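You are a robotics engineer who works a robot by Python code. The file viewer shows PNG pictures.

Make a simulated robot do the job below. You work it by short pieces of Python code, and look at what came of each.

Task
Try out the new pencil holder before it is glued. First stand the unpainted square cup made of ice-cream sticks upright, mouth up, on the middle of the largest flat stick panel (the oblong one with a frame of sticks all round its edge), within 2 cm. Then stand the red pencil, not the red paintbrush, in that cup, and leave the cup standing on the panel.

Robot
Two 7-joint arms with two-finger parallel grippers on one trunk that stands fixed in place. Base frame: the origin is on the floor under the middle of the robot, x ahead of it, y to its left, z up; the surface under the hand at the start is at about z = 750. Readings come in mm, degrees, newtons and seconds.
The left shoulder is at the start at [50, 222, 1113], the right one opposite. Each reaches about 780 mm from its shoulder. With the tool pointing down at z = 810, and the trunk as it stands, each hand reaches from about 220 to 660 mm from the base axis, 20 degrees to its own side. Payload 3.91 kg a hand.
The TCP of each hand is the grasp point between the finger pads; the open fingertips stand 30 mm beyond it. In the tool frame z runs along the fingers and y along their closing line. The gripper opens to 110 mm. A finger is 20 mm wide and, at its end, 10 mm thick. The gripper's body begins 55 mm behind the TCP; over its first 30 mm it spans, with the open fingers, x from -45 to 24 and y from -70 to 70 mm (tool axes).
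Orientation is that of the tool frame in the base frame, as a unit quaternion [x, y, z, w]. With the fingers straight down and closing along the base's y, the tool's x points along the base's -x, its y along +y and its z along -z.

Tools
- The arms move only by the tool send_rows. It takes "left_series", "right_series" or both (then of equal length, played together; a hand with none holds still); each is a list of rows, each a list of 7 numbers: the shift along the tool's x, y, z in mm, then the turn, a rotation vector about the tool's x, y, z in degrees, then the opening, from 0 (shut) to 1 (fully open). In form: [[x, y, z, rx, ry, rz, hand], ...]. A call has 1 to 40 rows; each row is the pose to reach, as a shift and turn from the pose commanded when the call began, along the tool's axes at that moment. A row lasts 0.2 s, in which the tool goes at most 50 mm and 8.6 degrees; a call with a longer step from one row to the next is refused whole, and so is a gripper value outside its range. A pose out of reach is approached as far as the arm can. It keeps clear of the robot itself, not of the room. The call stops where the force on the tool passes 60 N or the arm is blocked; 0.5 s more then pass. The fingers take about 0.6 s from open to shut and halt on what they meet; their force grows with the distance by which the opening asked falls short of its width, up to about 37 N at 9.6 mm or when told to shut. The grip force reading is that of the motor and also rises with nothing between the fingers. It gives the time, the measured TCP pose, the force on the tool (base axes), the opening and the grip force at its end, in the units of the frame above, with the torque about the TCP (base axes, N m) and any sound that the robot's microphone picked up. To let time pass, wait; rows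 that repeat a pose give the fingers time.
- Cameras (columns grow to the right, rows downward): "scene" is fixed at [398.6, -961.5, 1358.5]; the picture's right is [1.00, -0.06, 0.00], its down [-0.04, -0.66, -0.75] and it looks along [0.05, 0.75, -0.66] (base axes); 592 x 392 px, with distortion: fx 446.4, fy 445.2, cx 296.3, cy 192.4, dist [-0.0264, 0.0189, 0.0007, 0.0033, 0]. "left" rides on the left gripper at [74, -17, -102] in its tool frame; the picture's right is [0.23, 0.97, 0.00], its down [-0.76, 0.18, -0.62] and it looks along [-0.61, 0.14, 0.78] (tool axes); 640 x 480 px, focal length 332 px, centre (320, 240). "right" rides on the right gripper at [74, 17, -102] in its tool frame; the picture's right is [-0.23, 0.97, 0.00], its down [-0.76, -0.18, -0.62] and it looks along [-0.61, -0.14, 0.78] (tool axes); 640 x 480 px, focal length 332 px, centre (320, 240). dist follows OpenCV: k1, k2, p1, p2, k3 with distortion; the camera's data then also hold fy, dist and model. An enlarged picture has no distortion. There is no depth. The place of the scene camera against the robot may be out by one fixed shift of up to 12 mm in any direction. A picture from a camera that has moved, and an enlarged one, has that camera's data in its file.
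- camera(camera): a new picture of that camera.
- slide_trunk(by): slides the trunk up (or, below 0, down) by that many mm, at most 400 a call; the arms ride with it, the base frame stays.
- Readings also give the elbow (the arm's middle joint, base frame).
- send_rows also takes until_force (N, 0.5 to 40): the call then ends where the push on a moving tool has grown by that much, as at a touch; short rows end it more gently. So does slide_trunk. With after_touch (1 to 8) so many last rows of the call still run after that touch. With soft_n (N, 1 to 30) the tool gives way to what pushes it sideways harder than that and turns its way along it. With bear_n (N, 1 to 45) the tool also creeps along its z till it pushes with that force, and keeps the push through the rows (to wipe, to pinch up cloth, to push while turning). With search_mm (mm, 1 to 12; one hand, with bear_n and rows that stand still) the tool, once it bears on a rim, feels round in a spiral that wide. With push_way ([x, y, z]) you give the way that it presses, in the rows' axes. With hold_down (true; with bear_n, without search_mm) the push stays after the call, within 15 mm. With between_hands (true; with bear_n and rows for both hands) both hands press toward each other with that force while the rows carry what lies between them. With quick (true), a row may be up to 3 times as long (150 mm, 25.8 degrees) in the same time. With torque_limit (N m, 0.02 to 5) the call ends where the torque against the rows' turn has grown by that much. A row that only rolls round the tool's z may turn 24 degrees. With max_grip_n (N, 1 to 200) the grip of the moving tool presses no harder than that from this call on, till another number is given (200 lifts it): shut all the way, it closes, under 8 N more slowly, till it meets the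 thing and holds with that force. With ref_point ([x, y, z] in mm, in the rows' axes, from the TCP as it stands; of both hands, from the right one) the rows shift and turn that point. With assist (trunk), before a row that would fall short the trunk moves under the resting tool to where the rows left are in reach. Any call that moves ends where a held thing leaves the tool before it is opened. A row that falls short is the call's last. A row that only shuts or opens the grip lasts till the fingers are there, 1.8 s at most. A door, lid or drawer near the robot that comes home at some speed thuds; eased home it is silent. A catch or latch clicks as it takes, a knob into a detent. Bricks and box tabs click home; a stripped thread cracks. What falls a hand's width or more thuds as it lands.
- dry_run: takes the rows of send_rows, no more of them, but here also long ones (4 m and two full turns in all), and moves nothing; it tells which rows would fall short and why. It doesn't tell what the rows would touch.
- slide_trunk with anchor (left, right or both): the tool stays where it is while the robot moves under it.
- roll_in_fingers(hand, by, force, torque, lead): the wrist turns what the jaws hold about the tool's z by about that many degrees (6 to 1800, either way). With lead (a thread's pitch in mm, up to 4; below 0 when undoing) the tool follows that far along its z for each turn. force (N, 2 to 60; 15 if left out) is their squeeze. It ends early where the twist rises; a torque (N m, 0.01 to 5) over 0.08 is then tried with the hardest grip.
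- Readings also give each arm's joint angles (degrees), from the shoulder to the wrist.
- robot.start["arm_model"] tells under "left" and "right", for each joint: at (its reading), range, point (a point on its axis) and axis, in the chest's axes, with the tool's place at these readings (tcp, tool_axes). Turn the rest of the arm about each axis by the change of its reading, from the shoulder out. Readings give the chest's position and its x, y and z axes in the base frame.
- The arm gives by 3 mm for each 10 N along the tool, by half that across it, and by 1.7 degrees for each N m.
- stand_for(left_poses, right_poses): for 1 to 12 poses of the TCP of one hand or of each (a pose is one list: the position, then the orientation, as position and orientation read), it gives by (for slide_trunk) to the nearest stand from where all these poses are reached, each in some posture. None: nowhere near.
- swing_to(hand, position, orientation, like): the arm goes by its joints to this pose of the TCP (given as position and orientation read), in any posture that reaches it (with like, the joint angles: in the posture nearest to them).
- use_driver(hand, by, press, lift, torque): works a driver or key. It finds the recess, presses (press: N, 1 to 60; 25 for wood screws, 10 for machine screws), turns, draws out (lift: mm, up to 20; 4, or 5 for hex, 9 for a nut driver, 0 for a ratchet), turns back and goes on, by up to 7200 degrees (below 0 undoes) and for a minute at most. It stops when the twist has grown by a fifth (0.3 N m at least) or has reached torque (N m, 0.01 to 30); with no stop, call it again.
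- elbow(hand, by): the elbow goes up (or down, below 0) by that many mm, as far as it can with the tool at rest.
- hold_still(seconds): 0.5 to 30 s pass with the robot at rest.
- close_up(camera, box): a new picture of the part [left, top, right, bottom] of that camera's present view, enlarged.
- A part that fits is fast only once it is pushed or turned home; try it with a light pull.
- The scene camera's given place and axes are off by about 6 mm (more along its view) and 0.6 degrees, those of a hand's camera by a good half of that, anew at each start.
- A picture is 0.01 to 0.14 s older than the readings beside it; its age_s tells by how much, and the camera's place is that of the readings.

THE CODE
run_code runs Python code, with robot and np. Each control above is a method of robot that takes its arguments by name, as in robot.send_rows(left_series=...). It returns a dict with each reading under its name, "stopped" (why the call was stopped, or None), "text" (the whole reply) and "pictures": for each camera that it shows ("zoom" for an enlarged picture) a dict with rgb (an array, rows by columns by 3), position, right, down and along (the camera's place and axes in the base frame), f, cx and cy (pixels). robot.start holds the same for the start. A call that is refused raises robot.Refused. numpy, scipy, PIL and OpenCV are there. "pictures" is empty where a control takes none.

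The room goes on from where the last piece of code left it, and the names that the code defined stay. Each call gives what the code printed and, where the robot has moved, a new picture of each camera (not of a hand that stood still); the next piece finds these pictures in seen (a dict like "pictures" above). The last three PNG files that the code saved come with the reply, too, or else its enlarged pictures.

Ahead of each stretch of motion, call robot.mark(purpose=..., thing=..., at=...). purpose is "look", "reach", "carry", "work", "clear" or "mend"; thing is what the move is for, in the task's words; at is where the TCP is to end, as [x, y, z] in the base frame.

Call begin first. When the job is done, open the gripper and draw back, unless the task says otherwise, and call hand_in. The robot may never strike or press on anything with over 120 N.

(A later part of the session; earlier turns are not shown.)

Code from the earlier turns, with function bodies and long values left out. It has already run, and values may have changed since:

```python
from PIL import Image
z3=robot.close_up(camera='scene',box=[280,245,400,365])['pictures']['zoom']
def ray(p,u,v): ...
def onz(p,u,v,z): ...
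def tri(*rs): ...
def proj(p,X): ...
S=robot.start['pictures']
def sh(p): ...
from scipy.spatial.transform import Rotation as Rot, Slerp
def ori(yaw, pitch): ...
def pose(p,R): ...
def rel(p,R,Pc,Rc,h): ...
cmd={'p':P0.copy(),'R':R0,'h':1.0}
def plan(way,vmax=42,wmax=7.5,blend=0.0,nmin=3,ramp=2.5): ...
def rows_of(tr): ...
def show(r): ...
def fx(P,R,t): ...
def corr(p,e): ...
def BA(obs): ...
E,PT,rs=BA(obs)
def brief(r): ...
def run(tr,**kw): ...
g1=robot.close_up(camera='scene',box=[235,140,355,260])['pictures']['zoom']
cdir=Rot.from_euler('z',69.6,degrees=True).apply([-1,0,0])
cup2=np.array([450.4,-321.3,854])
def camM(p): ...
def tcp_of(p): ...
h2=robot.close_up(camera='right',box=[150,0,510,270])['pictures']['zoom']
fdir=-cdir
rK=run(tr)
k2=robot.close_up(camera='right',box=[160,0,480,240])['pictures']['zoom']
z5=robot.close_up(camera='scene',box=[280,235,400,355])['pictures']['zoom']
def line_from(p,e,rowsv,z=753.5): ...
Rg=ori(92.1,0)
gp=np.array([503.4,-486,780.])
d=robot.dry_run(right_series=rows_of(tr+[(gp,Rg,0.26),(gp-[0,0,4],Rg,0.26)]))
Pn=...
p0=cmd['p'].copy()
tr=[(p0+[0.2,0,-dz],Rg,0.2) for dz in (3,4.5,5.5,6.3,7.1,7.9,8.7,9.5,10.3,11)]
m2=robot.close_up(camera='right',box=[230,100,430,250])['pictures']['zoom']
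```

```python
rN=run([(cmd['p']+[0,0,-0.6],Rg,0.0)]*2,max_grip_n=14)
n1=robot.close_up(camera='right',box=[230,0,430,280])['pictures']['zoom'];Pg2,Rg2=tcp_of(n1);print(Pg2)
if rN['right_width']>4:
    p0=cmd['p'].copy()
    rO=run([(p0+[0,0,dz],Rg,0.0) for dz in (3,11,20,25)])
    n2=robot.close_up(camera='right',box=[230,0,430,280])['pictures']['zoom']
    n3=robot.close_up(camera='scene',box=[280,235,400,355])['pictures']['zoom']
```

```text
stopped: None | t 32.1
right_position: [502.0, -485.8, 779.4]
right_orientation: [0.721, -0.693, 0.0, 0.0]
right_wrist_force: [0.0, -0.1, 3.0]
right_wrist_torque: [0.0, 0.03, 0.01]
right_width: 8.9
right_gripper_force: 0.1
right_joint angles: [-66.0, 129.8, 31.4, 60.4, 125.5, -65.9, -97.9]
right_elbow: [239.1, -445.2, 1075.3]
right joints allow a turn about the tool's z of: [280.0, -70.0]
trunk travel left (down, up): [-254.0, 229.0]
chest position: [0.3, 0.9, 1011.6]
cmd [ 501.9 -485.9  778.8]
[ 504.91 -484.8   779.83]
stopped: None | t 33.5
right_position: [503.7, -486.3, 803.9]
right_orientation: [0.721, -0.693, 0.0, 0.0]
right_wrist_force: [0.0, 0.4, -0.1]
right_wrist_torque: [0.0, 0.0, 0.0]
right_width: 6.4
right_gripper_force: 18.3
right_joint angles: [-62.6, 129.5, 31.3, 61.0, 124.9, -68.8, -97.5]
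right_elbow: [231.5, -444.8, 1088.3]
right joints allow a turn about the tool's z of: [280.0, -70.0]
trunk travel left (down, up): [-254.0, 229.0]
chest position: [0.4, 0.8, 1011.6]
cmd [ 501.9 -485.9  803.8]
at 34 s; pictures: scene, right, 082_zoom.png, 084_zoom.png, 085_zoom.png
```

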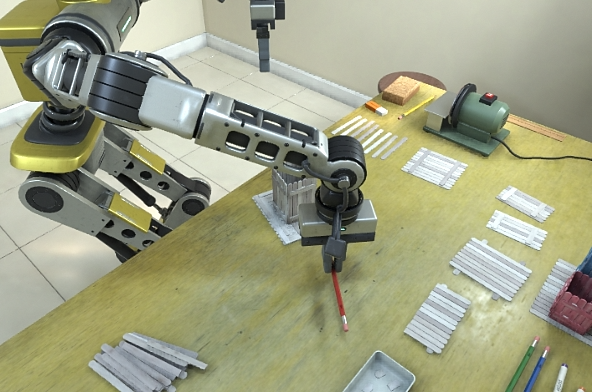

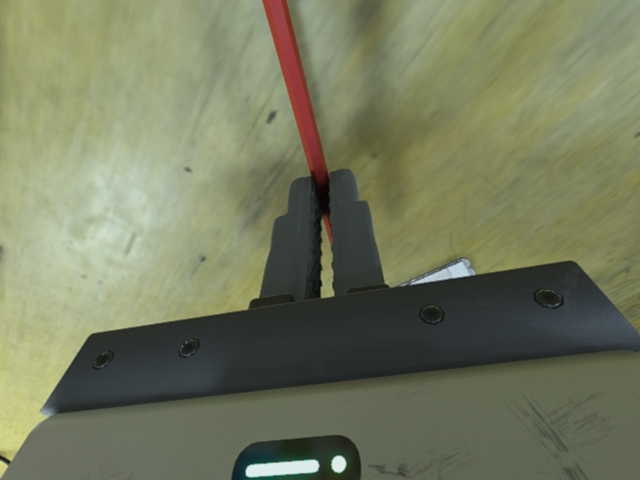

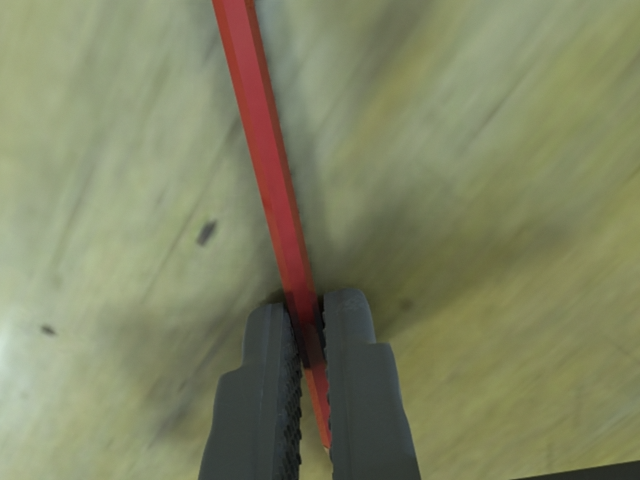

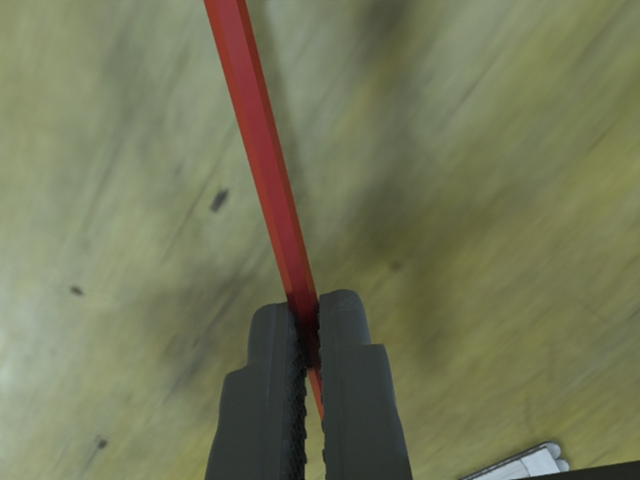

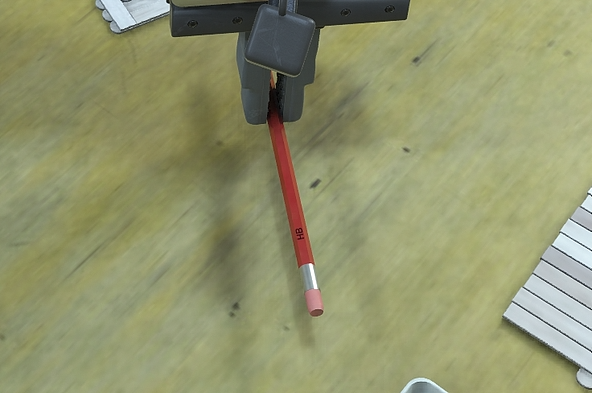

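```python
e0=onz(corr(z5,E['s']),306,341,753.5);print(e0)
o,d=ray(corr(n3,E['s']),317,313);e1=o+d*(e0[1]-o[1])/d[1];print(e1)
Pn,Rn=tcp_of(n2);print(Pn,Rn.inv().apply(e1-Pn))
n4=robot.close_up(camera='scene',box=[305,250,365,290])['pictures']['zoom']
n5=robot.close_up(camera='scene',box=[280,235,400,355])['pictures']['zoom']
er_t=np.array([122,0,27.]);tip_t=np.array([-54,0,26.5])
Ri=ori(69.6,75)
erf=np.array([cup2[0],cup2[1],758])+1*fdir
ins=erf-Ri.apply(er_t);top=ins+[0,0,120];print(ins,top)
cmd['p']=(Pn+np.array(rO['right_position']))/2
sl=Slerp([0,1],Rot.concatenate([Rg,Ri]))
p0=cmd['p']
way=[(p0+[0,0,25],Rg,0),((474,-388,990),sl(0.75),0),(top,Ri,0)]
tr=plan(way,vmax=28,wmax=5.5,blend=1.2,ramp=3)
for p,R,h in tr:
    e=p+R.apply(er_t);print(p,'er',e,round(np.linalg.norm((e-cup2)[:2])))
print(robot.dry_run(right_series=rows_of(tr+[(ins+[0,0,z],Ri,0) for z in (80,40,0,-8)]+[(ins+70*cdir+[0,0,30],Ri,0.3),(ins+120*cdir+[0,0,100],Ri,1)]))['text'])
```

```text
[ 506.7  -608.93  753.5 ]
[ 509.88 -608.93  776.82]
[ 504.26 -484.88  803.53] [124.19  -0.68  26.67]
[ 452.66 -315.21  882.83] [ 452.66 -315.21 1002.83]
[ 503.98 -485.59  808.19] er [ 508.45 -607.51  781.19] 292
[ 503.81 -485.02  820.66] er [ 508.13 -606.79  792.97] 291
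[ 502.19 -479.76  835.36] er [ 505.13 -599.96  801.35] 284
[ 499.84 -472.1   851.01] er [ 500.91 -589.38  807.93] 273
[ 497.18 -463.45  865.3 ] er [ 496.36 -576.59  812.26] 259
[ 494.53 -454.81  879.59] er [ 492.05 -562.91  816.97] 245
[ 491.87 -446.16  893.88] er [ 487.99 -548.39  822.13] 230
[ 489.21 -437.52  908.16] er [ 484.19 -533.07  827.81] 214
[ 486.56 -428.87  922.45] er [ 480.66 -517.01  834.08] 198
[ 483.9  -420.23  936.74] er [ 477.42 -500.28  841.02] 181
[ 481.24 -411.58  951.03] er [ 474.45 -482.93  848.67] 163
[ 478.59 -402.93  965.32] er [ 471.78 -465.03  857.1 ] 145
[ 475.72 -393.54  978.85] er [ 469.18 -445.92  865.59] 126
[ 471.81 -380.46  988.62] er [ 465.83 -422.73  871.19] 103
[ 466.78 -363.38  994.34] er [ 461.63 -395.24  873.63] 75
[ 461.11 -344.04  997.75] er [ 457.06 -365.26  874.68] 44
[ 456.41 -327.98 1000.58] er [ 453.48 -340.27  876.27] 19
[ 453.59 -318.37 1002.27] er [ 451.41 -325.29  877.53] 4
[ 452.66 -315.21 1002.83] er [ 450.75 -320.36  878.  ] 1
right hand would fall short: row 20, 21, 22, 23, 24, 25 (row 20: joint 1, 5 at its end (1 is at the shoulder); short by 12.0 mm and 1.0 degrees; another posture of the arm reaches the last pose; with assist the robot looks for a place from which the rows are in reach)
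at 34 s; pictures: scene, 087_zoom.png, 088_zoom.png
```

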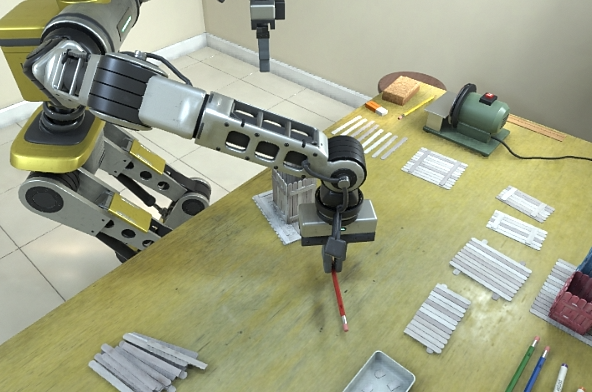

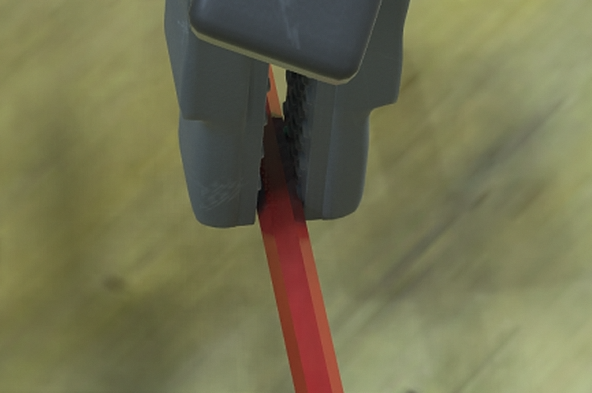

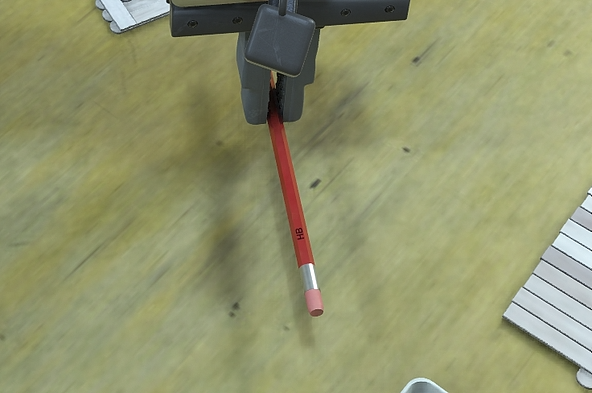

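```python
er_t=np.array([123,0,27.])
def mk(yaw,pitch,fwd=1):
    Ri=ori(yaw,pitch);fd=Rot.from_euler('z',yaw,degrees=True).apply([1,0,0])
    erf=np.array([cup2[0],cup2[1],758])+fwd*fd
    ins=erf-Ri.apply(er_t);top=ins+[0,0,120]
    sl=Slerp([0,1],Rot.concatenate([Rg,Ri]))
    way=[(p0+[0,0,25],Rg,0),((474,-388,992),sl(0.72),0),(top,Ri,0)]
    tr=plan(way,vmax=28,wmax=6,blend=1.2,ramp=3)
    ex=[(ins+[0,0,z],Ri,0) for z in (90,60,30,0,-6)]+[(ins-70*fd+[0,0,30],Ri,0.3),(ins-100*fd+[0,0,100],Ri,1)]
    return Ri,fd,ins,top,tr,ex
for yaw,pitch in [(69.6,70),(55,73),(40,73),(24.6,75),(24.6,72),(0,73),(-20.4,73)]:
    Ri,fd,ins,top,tr,ex=mk(yaw,pitch)
    print(yaw,pitch,len(tr),robot.dry_run(right_series=rows_of(tr+ex))['text'])
```

```text
69.6 70 17 right hand would fall short: row 21, 22, 23 (row 21: joint 1, 5 at its end (1 is at the shoulder); short by 30.0 mm and 0.0 degrees; another posture of the arm reaches the last pose; with assist the robot looks for a place from which the rows are in reach)
55 73 18 right hand would fall short: row 22, 23 (row 22: joint 1, 5 at its end (1 is at the shoulder); short by 9.0 mm and 0.0 degrees; another posture of the arm reaches the last pose; with assist the robot looks for a place from which the rows are in reach)
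40 73 19 every row is in reach
24.6 75 21 every row is in reach
24.6 72 20 every row is in reach
0 73 23 right hand would fall short: row 29, 30 (row 29: joint 4 at its end (1 is at the shoulder); short by 33.0 mm and 0.0 degrees; the last pose is in reach with the trunk moved by -150.0 mm; with assist the robot looks for a place from which the rows are in reach)
-20.4 73 26 right hand would fall short: row 32, 33 (row 32: joint 4 at its end (1 is at the shoulder); short by 43.0 mm and 0.0 degrees; the last pose is in reach with the trunk moved by -150.0 mm; with assist the robot looks for a place from which the rows are in reach)
at 34 s; pictures: scene
```

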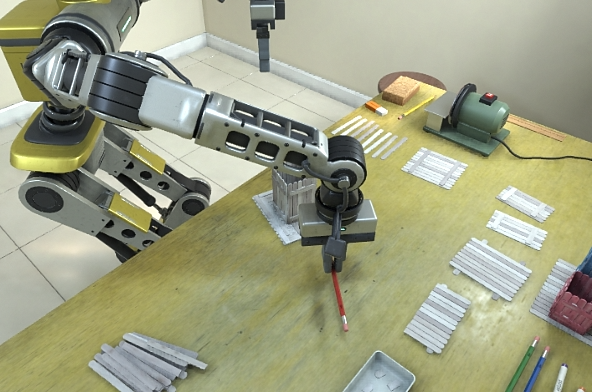

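```python
Ri,fd,ins,top,tr,ex=mk(26,75,fwd=-3.5)
print(min((p+R.apply(er_t))[2] for p,R,h in tr if np.linalg.norm((p+R.apply(er_t)-cup2)[:2])<70),ins)
robot.mark(purpose='carry',thing='red pencil',at=[float(a) for a in ins])
rP=run(tr)
k1=robot.close_up(camera='scene',box=[215,50,375,250])['pictures']['zoom']
k2=robot.close_up(camera='right',box=[160,0,480,240])['pictures']['zoom']
k3=robot.camera(camera='left')['pictures']['left']
print(tcp_of(k2)[0])
```

```text
875.375394816993 [ 452.43 -320.31  883.8 ]
stopped: None | t 37.8
right_position: [451.6, -321.4, 1003.9]
right_orientation: [-0.178, 0.772, 0.137, 0.594]
right_wrist_force: [-0.4, -0.3, 0.0]
right_wrist_torque: [0.01, -0.02, 0.01]
right_width: 6.4
right_gripper_force: 18.0
right_joint angles: [-22.2, 75.7, 39.6, 126.5, 84.5, -36.2, 4.2]
right_elbow: [40.4, -514.2, 948.4]
right joints allow a turn about the tool's z of: [170.0, -170.0]
trunk travel left (down, up): [-254.0, 229.0]
chest position: [0.4, 0.8, 1011.6]
cmd [ 452.43 -320.31 1003.8 ]
[ 451.43 -321.19 1004.23]
at 38 s; pictures: scene, right, 100_zoom.png, 101_zoom.png
```

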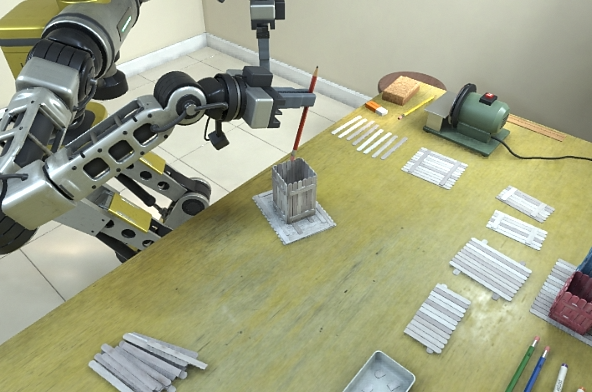

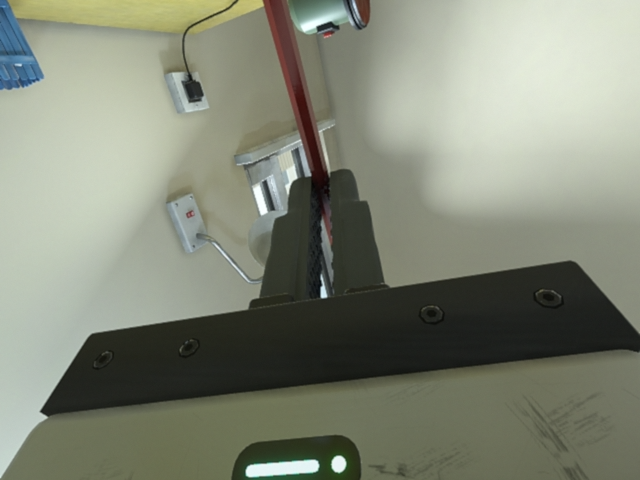

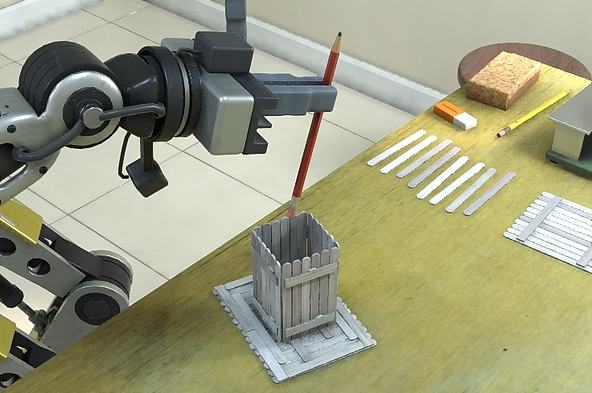

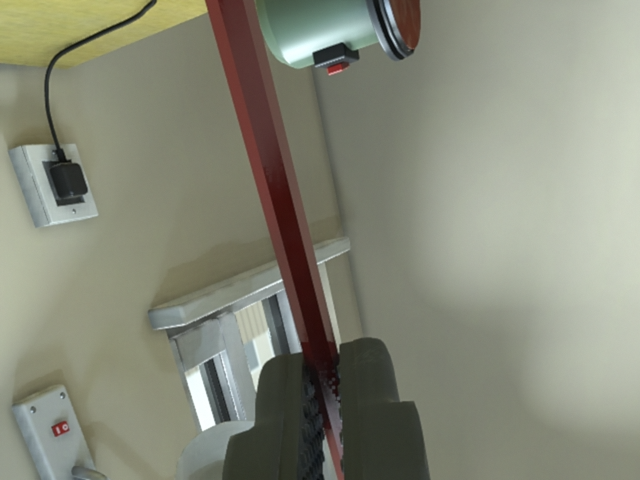

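```python
Pn,Rn=tcp_of(k2)
K1=corr(k1,E['s'])
print(proj(K1,Pn+Rn.apply(er_t)),proj(K1,Pn+Rn.apply(tip_t)))
n=Rn.apply([0,1,0])
for uv in [(290.5,217),(340,32)]:
    o,d=ray(K1,*uv);X=o+d*((Pn-o)@n)/(d@n);print(X,Rn.inv().apply(X-Pn))
print(proj(corr(k3,E['l']),Pn+Rn.apply(er_t)))
```

```text
[291.16 216.89] [340.52  31.15]
[ 445.78 -323.92  878.53] [123.07  -0.    26.32]
[ 486.54 -304.02 1048.91] [-53.25   0.    26.25]
[-180.68  109.5 ]
at 38 s; pictures: none, as the robot has not moved
```

```python
cmd['p']=Pn.copy()
p1=Pn+[1,0.7,-102]
tr=plan([(p1,Ri,0)],vmax=28,ramp=2)
rQ=run(tr)
if not rQ['stopped']:
    tr=[(p1+[0,0,-dz],Ri,0) for dz in (3,6,8.5,11,13,14.5,16,17,18,19,20,21,22,23,24,25,26)]
    rR=run(tr,until_force=2.0)
q1=robot.close_up(camera='scene',box=[225,100,375,250])['pictures']['zoom']
q2=robot.close_up(camera='right',box=[120,0,520,300])['pictures']['zoom']
Pn,Rn=tcp_of(q2);print(Pn,Pn+Rn.apply(er_t))
```

```text
stopped: None | t 39.4
right_position: [452.5, -320.2, 902.1]
right_orientation: [-0.18, 0.772, 0.138, 0.593]
right_wrist_force: [-0.5, -0.4, -0.1]
right_wrist_torque: [0.01, 0.0, 0.02]
right_width: 6.4
right_gripper_force: 17.6
right_joint angles: [-27.5, 68.9, 25.8, 125.4, 76.8, -23.0, -4.1]
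right_elbow: [20.4, -501.7, 915.1]
right joints allow a turn about the tool's z of: [230.0, -190.0]
trunk travel left (down, up): [-254.0, 229.0]
chest position: [0.4, 0.8, 1011.6]
cmd [ 452.43 -320.49  902.23]
stopped: stopped in row 15 (right hand): the force on the tool changed by as much as was asked; the commanded pose now lies on the row's line, as far along as the tool got | t 43.0
right_position: [452.7, -320.6, 879.6]
right_orientation: [-0.18, 0.772, 0.138, 0.593]
right_wrist_force: [0.3, 0.3, 0.0]
right_wrist_torque: [0.01, 0.0, -0.04]
right_width: 6.4
right_gripper_force: 18.1
right_joint angles: [-28.0, 68.0, 22.4, 124.2, 76.5, -20.0, -6.8]
right_elbow: [16.2, -497.6, 909.7]
right joints allow a turn about the tool's z of: [230.0, -220.0]
trunk travel left (down, up): [-254.0, 229.0]
chest position: [0.4, 0.8, 1011.6]
stopped in row 15 (right hand): the force on the tool changed by as much as was asked; the commanded pose now lies on the row's line, as far along as the tool got
cmd [ 452.7 -320.6  879.6]
[ 452.58 -320.04  878.98] [ 447.56 -322.69  753.18]
at 43 s; pictures: scene, right, 106_zoom.png, 107_zoom.png
```

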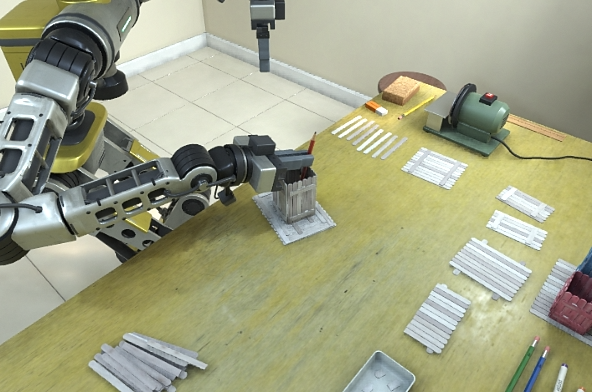

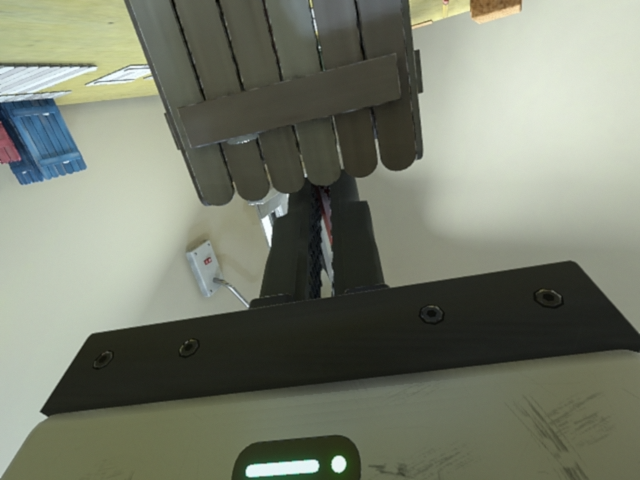

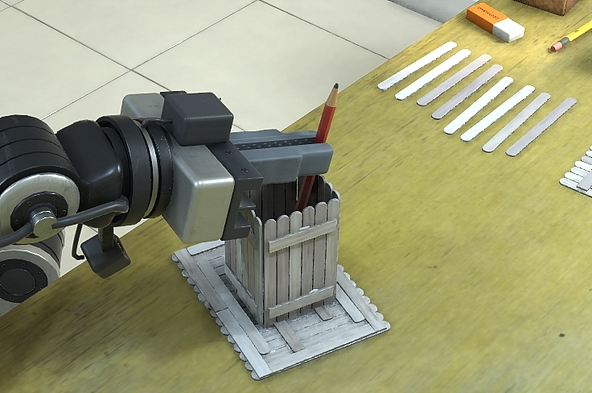

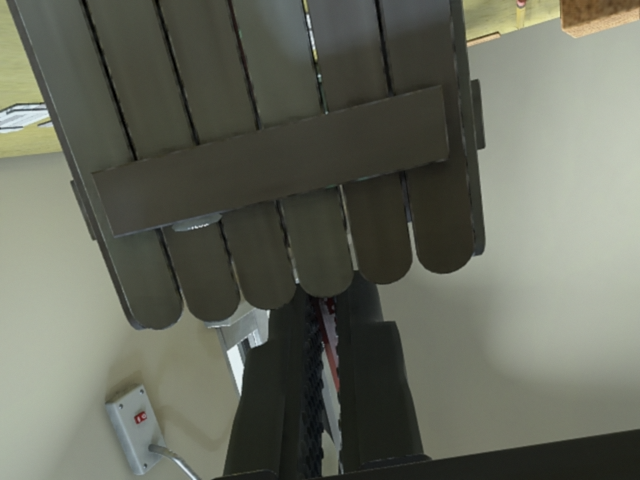

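```python
Q1=corr(q1,E['s']);n=Rn.apply([0,1,0])
for uv in [(336.5,83),(301,207)]:
    o,d=ray(Q1,*uv);X=o+d*((Pn-o)@n)/(d@n);print(X,Rn.inv().apply(X-Pn))
p0=cmd['p'].copy()
end=p0-95*fd+[0,0,95]
cmd['h']=0.35
tr=[(p0,Ri,0.35),(p0,Ri,0.35)]+plan([(p0-45*fd+[0,0,25],Ri,0.6),(end,Ri,1.0)],vmax=30,blend=0.8,ramp=2)
d=robot.dry_run(right_series=rows_of(tr));print(d['text'])
if 'every row' in d['text']:
    robot.mark(purpose='clear',thing='red pencil',at=[float(a) for a in end])
    rS=run(tr)
    s1=robot.close_up(camera='scene',box=[235,120,365,250])['pictures']['zoom']
```

```text
[ 488.39 -302.28  924.21] [-54.01   0.    26.93]
[ 465.11 -313.91  826.03] [47.56  0.   27.15]
every row is in reach
stopped: None | t 45.1
right_position: [366.3, -359.3, 974.6]
right_orientation: [-0.176, 0.774, 0.133, 0.594]
right_wrist_force: [-0.7, 1.1, -0.1]
right_wrist_torque: [0.01, 0.01, 0.03]
right_width: 109.9
right_gripper_force: 0.0
right_joint angles: [-38.8, 53.1, 63.1, 134.4, 97.9, -48.3, -15.7]
right_elbow: [-46.3, -470.4, 881.2]
right joints allow a turn about the tool's z of: [190.0, -150.0]
trunk travel left (down, up): [-254.0, 229.0]
chest position: [0.4, 0.8, 1011.6]
cmd [ 367.31 -362.25  974.6 ]
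at 45 s; pictures: scene, right, 111_zoom.png
```

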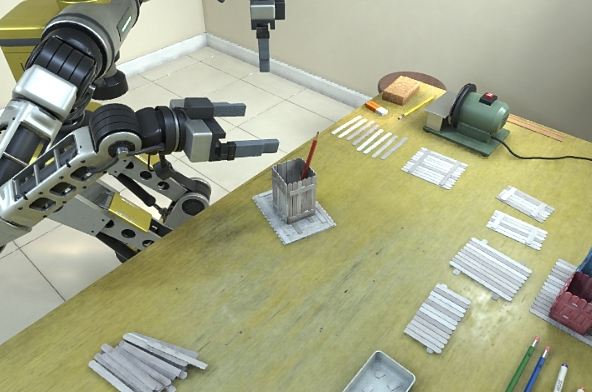

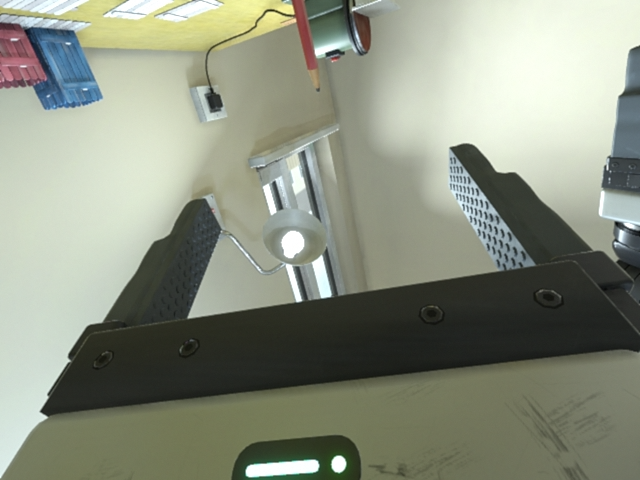

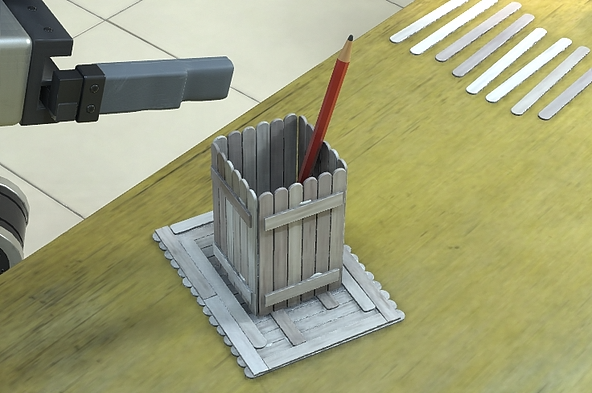

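```python
import time; time.sleep(2)
t1=robot.close_up(camera='scene',box=[235,140,355,260])['pictures']['zoom']
sN=robot.camera(camera='scene')['pictures']['scene'];rn=robot.camera(camera='right')['pictures']['right']
print('pencil point',tri(ray(corr(s1,E['s']),351,35),ray(corr(rn,E['r']),318,92)))
dif=np.abs(t1['rgb'].astype(int)-g1['rgb']).astype(np.uint8)
dif2=np.abs(sN['rgb'].astype(int)-S['scene']['rgb']).astype(np.uint8)
Image.fromarray(np.vstack([np.hstack([t1['rgb'],np.clip(dif*2.,0,255).astype(np.uint8)]),np.hstack([sN['rgb'],np.clip(dif2*2.,0,255).astype(np.uint8)])])).save('check.png')
```

```text
pencil point (array([ 493.1 , -302.99,  925.  ]), [0.3, 0.3])
at 45 s; pictures: check.png
```

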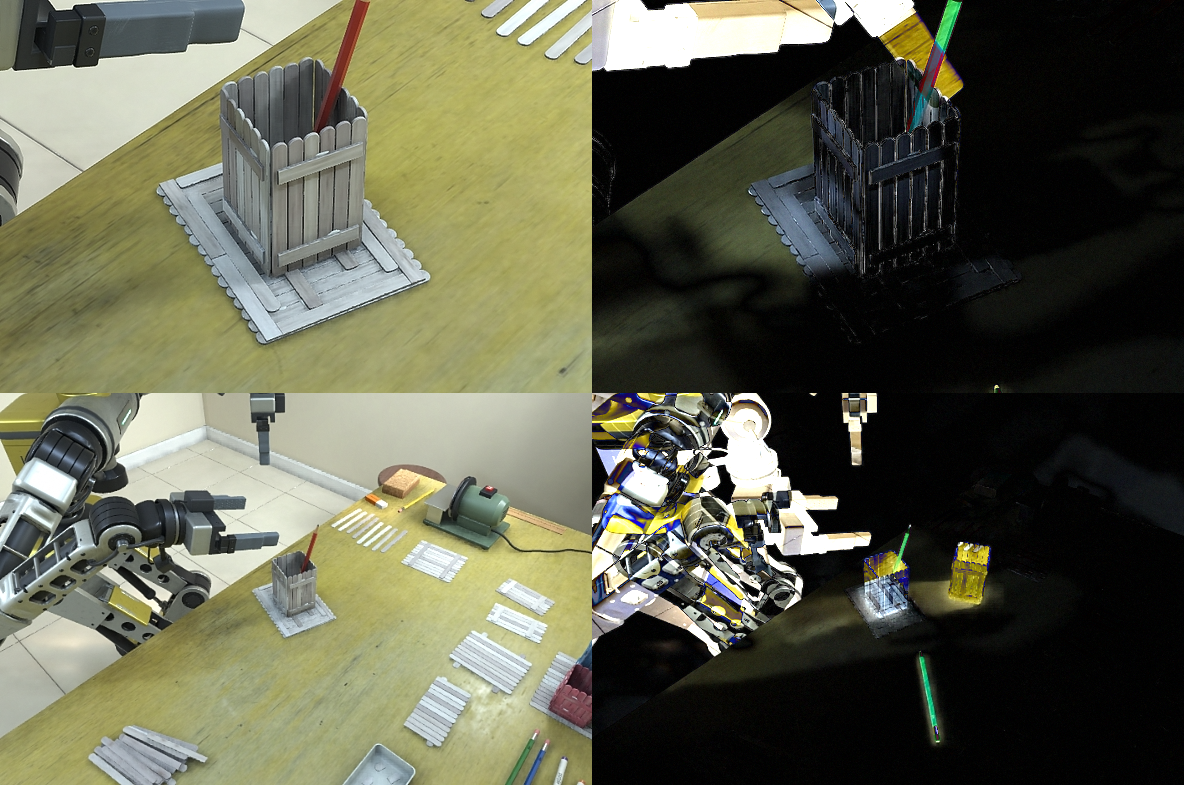

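Request:
hand_in()

```text
Handed in.
```

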